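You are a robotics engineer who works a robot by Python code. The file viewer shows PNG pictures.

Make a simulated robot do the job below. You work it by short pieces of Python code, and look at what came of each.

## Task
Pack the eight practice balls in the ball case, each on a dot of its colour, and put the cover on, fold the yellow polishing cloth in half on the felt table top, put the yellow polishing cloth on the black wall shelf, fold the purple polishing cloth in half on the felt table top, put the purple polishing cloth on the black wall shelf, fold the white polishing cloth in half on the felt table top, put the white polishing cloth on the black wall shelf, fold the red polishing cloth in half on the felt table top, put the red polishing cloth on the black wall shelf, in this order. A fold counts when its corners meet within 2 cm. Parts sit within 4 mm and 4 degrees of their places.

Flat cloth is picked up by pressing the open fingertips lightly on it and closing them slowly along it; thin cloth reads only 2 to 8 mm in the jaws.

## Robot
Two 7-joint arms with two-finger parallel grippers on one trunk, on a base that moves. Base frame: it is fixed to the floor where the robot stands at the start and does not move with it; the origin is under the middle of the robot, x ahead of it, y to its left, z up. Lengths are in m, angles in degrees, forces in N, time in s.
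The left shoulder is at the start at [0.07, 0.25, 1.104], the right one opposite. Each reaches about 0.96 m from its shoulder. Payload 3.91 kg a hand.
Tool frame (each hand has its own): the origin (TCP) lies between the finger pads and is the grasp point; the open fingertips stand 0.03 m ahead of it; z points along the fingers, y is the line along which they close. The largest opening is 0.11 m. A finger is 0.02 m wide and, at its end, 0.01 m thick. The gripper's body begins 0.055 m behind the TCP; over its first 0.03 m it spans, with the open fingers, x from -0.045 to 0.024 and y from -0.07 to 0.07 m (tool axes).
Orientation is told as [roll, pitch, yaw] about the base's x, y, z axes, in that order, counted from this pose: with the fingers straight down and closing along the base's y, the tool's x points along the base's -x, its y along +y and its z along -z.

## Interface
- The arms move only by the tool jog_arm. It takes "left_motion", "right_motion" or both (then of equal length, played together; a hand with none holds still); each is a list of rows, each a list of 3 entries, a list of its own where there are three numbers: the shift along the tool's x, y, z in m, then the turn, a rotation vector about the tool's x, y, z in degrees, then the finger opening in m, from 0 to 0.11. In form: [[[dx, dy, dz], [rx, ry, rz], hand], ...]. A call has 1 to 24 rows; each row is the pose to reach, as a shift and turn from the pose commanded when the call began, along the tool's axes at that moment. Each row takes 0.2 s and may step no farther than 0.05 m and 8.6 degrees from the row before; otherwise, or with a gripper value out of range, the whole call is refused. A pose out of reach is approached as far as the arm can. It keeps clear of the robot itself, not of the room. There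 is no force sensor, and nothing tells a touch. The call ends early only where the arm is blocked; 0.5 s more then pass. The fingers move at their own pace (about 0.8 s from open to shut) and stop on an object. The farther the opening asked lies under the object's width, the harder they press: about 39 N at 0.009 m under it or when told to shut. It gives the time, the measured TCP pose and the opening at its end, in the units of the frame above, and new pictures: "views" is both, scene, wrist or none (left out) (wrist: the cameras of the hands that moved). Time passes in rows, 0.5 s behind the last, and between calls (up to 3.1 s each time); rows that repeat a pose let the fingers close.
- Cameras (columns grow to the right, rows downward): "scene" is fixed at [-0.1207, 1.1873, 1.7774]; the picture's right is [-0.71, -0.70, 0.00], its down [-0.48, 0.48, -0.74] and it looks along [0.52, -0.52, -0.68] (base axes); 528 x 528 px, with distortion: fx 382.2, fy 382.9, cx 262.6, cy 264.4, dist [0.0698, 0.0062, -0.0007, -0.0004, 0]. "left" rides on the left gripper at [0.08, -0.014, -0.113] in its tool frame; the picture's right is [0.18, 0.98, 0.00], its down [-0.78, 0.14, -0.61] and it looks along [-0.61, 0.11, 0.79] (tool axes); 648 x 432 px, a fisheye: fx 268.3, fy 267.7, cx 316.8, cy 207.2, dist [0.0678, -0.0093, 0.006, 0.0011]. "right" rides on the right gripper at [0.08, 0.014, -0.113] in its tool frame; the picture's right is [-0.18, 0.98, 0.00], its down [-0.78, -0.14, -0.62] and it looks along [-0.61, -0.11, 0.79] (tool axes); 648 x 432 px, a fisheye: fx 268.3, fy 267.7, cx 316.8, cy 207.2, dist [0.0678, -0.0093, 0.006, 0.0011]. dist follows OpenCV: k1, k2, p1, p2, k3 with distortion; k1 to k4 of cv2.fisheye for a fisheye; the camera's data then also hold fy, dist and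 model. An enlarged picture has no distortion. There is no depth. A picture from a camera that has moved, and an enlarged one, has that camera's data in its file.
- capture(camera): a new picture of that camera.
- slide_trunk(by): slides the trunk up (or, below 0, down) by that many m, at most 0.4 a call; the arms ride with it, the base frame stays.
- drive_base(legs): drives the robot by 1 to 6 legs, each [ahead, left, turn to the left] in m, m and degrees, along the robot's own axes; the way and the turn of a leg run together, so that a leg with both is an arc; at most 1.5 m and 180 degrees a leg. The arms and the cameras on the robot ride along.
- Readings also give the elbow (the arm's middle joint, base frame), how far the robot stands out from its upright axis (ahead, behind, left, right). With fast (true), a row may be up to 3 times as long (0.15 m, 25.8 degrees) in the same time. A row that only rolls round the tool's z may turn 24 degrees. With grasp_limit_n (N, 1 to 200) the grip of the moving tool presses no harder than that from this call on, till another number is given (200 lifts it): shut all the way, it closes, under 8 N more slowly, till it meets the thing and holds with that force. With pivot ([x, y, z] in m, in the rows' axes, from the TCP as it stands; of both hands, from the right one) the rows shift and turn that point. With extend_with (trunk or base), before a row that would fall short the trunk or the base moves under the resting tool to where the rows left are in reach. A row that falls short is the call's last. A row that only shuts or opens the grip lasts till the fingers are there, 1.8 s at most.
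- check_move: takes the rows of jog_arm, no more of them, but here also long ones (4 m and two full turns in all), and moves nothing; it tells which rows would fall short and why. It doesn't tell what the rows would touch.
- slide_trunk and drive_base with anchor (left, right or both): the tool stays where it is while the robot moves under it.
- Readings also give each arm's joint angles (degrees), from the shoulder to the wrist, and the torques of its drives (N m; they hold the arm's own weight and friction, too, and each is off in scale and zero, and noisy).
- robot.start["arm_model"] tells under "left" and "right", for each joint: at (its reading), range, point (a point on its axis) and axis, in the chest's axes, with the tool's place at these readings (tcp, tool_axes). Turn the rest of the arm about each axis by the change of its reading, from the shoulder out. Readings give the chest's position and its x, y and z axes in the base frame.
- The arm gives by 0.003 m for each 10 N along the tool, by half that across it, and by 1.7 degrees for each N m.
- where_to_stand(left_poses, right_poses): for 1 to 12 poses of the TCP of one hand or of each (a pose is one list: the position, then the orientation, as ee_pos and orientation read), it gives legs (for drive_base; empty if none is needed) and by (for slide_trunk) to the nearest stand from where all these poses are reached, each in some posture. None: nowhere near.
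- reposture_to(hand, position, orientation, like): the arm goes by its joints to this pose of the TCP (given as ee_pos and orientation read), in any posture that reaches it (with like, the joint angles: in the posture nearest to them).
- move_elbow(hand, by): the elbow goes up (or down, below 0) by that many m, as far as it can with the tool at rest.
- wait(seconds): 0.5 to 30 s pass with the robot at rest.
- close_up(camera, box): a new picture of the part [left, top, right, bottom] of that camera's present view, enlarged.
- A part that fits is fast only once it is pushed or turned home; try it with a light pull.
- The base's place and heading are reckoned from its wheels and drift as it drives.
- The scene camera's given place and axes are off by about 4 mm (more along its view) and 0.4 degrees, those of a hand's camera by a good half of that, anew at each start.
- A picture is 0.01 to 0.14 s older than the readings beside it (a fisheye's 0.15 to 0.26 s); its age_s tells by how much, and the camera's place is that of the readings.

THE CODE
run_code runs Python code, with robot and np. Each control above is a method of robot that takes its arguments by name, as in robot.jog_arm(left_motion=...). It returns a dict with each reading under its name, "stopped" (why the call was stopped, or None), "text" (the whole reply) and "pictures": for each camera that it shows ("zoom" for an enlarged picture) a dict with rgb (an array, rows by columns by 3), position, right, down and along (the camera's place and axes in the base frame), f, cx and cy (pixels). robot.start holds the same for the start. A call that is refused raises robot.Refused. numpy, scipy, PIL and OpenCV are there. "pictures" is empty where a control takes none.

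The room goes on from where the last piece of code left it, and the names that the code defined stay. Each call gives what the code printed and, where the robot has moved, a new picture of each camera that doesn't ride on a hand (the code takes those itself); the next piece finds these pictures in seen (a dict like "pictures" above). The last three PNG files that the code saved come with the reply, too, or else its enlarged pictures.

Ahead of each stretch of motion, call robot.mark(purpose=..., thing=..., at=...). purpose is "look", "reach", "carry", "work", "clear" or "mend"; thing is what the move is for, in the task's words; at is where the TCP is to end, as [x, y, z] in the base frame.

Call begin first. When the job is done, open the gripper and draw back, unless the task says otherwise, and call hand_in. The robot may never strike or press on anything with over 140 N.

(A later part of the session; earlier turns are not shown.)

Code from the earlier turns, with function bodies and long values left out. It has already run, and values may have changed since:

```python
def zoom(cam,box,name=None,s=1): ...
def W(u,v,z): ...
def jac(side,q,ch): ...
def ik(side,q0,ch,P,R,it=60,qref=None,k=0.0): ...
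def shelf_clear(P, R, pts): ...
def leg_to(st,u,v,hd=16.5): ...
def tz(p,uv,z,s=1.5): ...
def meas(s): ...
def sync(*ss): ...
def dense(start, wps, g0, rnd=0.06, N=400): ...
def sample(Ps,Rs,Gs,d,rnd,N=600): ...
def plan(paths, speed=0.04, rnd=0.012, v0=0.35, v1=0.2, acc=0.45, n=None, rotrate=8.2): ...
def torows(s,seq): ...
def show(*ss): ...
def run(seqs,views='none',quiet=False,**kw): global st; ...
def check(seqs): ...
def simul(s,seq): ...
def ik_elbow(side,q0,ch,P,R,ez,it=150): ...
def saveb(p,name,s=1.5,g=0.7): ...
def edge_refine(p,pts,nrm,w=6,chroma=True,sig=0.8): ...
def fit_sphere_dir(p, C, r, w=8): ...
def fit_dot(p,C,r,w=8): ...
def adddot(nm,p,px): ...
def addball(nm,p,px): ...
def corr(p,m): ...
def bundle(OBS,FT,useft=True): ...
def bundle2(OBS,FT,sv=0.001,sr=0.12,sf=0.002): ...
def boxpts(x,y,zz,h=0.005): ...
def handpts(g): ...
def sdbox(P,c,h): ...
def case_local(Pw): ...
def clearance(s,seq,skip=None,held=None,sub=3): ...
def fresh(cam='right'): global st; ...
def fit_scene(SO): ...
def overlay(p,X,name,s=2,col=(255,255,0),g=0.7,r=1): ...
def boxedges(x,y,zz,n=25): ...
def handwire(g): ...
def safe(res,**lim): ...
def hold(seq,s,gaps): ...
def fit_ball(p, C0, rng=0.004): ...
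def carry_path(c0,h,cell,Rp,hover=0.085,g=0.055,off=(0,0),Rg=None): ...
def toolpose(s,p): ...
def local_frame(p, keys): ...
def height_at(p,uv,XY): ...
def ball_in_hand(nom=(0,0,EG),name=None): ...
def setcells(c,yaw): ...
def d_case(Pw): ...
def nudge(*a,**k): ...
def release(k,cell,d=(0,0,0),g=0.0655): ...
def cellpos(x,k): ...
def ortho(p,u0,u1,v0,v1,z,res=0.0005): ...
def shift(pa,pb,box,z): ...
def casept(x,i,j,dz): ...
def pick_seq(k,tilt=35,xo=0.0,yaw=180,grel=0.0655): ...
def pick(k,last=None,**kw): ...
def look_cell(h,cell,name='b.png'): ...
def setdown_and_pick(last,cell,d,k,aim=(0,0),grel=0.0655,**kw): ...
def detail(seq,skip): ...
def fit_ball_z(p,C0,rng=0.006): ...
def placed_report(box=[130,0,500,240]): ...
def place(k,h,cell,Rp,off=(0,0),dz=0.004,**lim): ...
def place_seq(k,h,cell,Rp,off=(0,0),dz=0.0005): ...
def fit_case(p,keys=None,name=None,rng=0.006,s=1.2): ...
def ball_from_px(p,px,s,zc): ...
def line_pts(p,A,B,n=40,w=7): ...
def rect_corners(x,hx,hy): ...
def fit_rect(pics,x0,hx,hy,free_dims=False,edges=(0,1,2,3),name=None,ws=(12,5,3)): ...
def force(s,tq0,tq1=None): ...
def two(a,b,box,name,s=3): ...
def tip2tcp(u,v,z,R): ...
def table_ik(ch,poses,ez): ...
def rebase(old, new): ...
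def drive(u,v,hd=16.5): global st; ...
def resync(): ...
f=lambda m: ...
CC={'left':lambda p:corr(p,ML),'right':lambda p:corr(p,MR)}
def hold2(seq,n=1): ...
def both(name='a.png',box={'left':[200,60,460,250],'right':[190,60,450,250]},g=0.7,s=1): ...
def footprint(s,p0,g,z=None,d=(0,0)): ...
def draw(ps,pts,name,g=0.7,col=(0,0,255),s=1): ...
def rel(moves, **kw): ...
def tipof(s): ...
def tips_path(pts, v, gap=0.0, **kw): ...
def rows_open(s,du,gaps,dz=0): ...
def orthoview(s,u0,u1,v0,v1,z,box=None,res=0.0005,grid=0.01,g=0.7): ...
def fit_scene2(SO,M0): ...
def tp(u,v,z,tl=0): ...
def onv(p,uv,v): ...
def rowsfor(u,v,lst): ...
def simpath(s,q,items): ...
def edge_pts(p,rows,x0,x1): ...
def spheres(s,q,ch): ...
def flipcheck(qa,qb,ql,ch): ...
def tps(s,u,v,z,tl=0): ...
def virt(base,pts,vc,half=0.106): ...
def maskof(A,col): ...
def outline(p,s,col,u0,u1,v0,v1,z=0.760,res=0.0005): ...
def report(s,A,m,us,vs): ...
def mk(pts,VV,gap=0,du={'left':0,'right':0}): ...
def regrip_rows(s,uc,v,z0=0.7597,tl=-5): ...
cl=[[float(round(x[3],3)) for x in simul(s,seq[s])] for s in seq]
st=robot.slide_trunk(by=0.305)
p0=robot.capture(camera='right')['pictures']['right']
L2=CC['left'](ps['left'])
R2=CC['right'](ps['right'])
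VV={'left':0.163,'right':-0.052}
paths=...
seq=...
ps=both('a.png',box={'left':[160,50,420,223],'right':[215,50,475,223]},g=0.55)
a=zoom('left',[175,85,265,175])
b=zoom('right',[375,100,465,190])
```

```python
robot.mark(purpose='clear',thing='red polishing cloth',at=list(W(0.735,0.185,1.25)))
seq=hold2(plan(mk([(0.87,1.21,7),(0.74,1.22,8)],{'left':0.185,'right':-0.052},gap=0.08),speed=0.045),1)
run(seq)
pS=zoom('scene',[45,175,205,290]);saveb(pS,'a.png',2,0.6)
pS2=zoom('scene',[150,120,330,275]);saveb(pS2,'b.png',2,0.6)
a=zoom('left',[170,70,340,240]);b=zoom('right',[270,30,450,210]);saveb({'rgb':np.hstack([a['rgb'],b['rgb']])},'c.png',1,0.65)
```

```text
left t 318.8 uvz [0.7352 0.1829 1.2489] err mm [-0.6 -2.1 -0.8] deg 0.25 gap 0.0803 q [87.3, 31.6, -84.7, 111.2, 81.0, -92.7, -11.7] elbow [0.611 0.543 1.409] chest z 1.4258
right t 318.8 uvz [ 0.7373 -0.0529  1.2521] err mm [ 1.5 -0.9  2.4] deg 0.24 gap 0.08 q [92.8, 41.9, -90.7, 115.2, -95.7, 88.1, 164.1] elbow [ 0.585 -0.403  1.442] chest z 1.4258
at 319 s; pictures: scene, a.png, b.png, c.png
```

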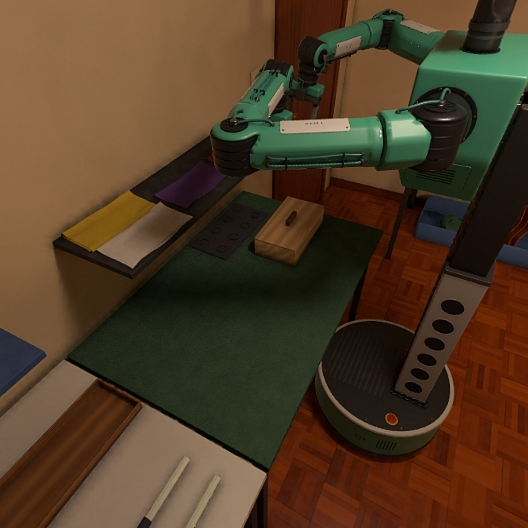

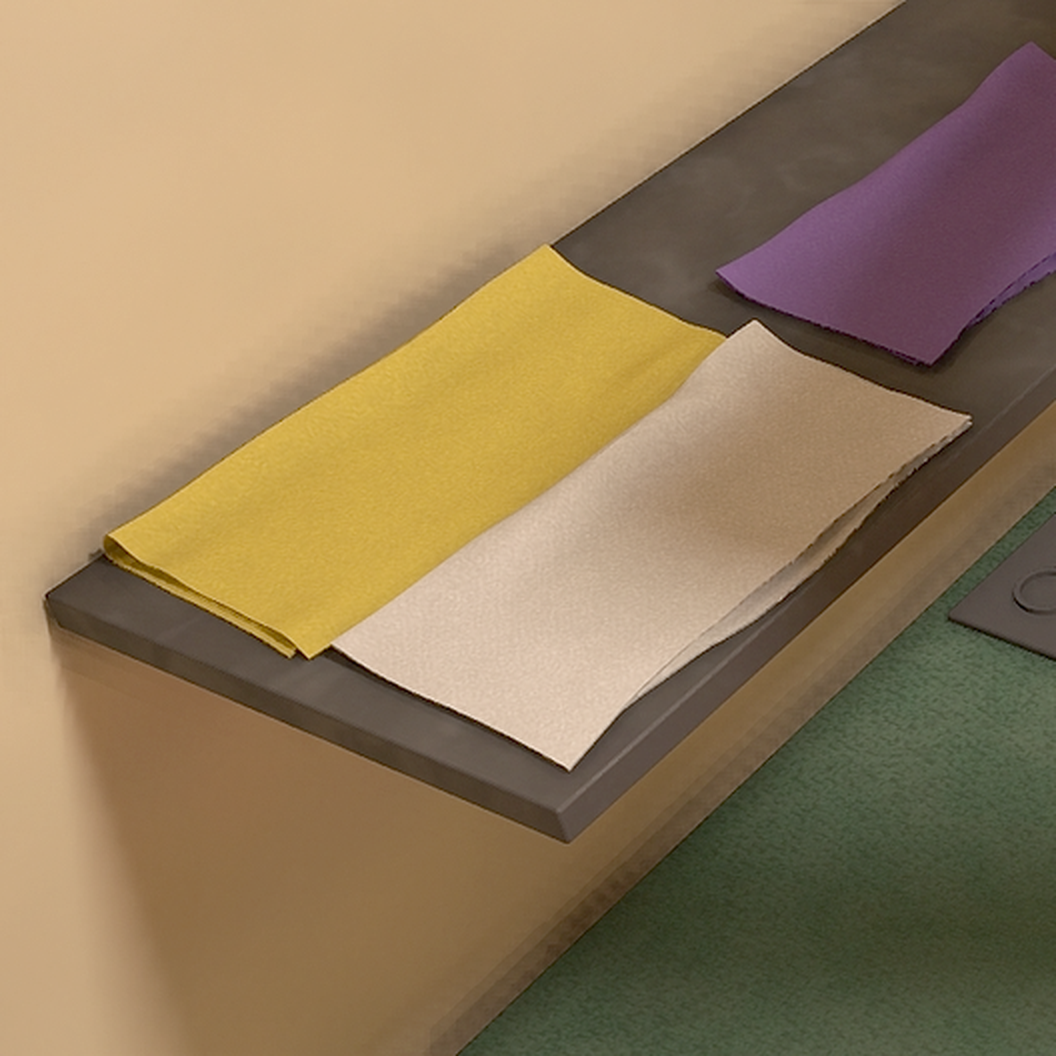

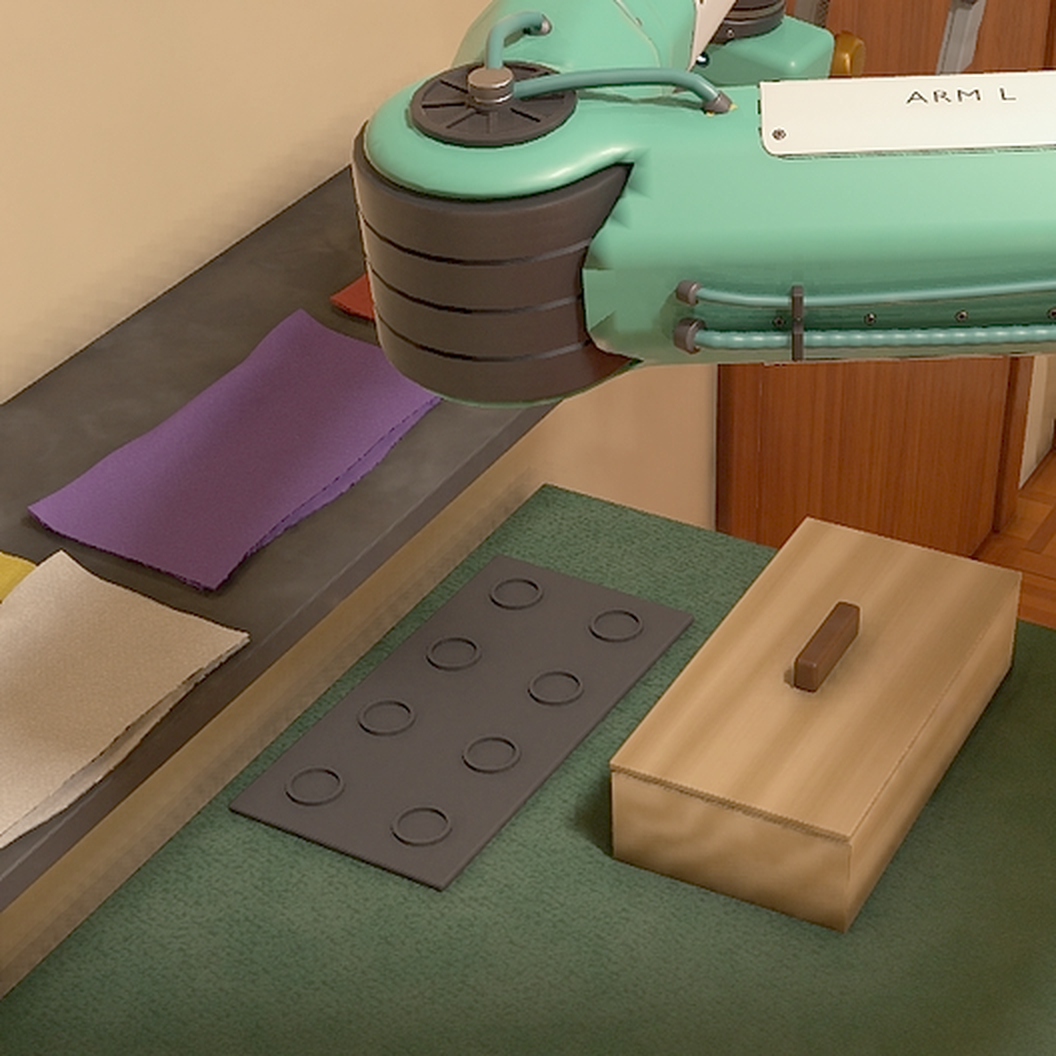

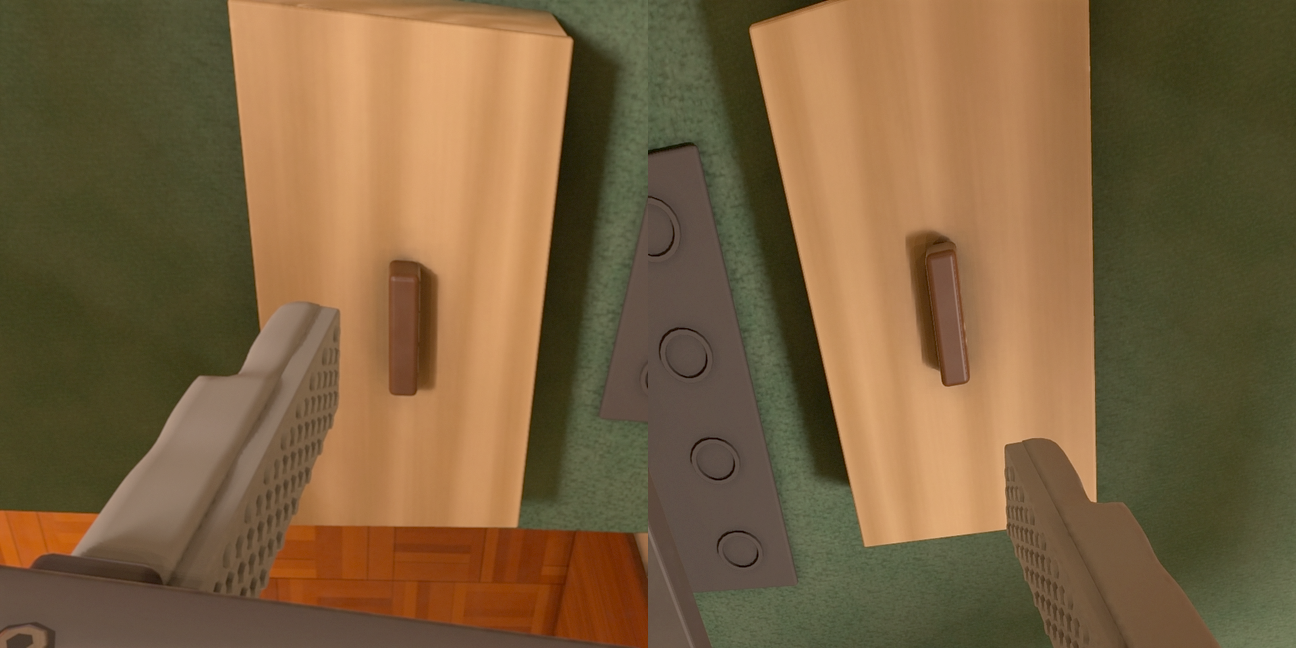

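Request:
hand_in()

```text
Handed in.
```

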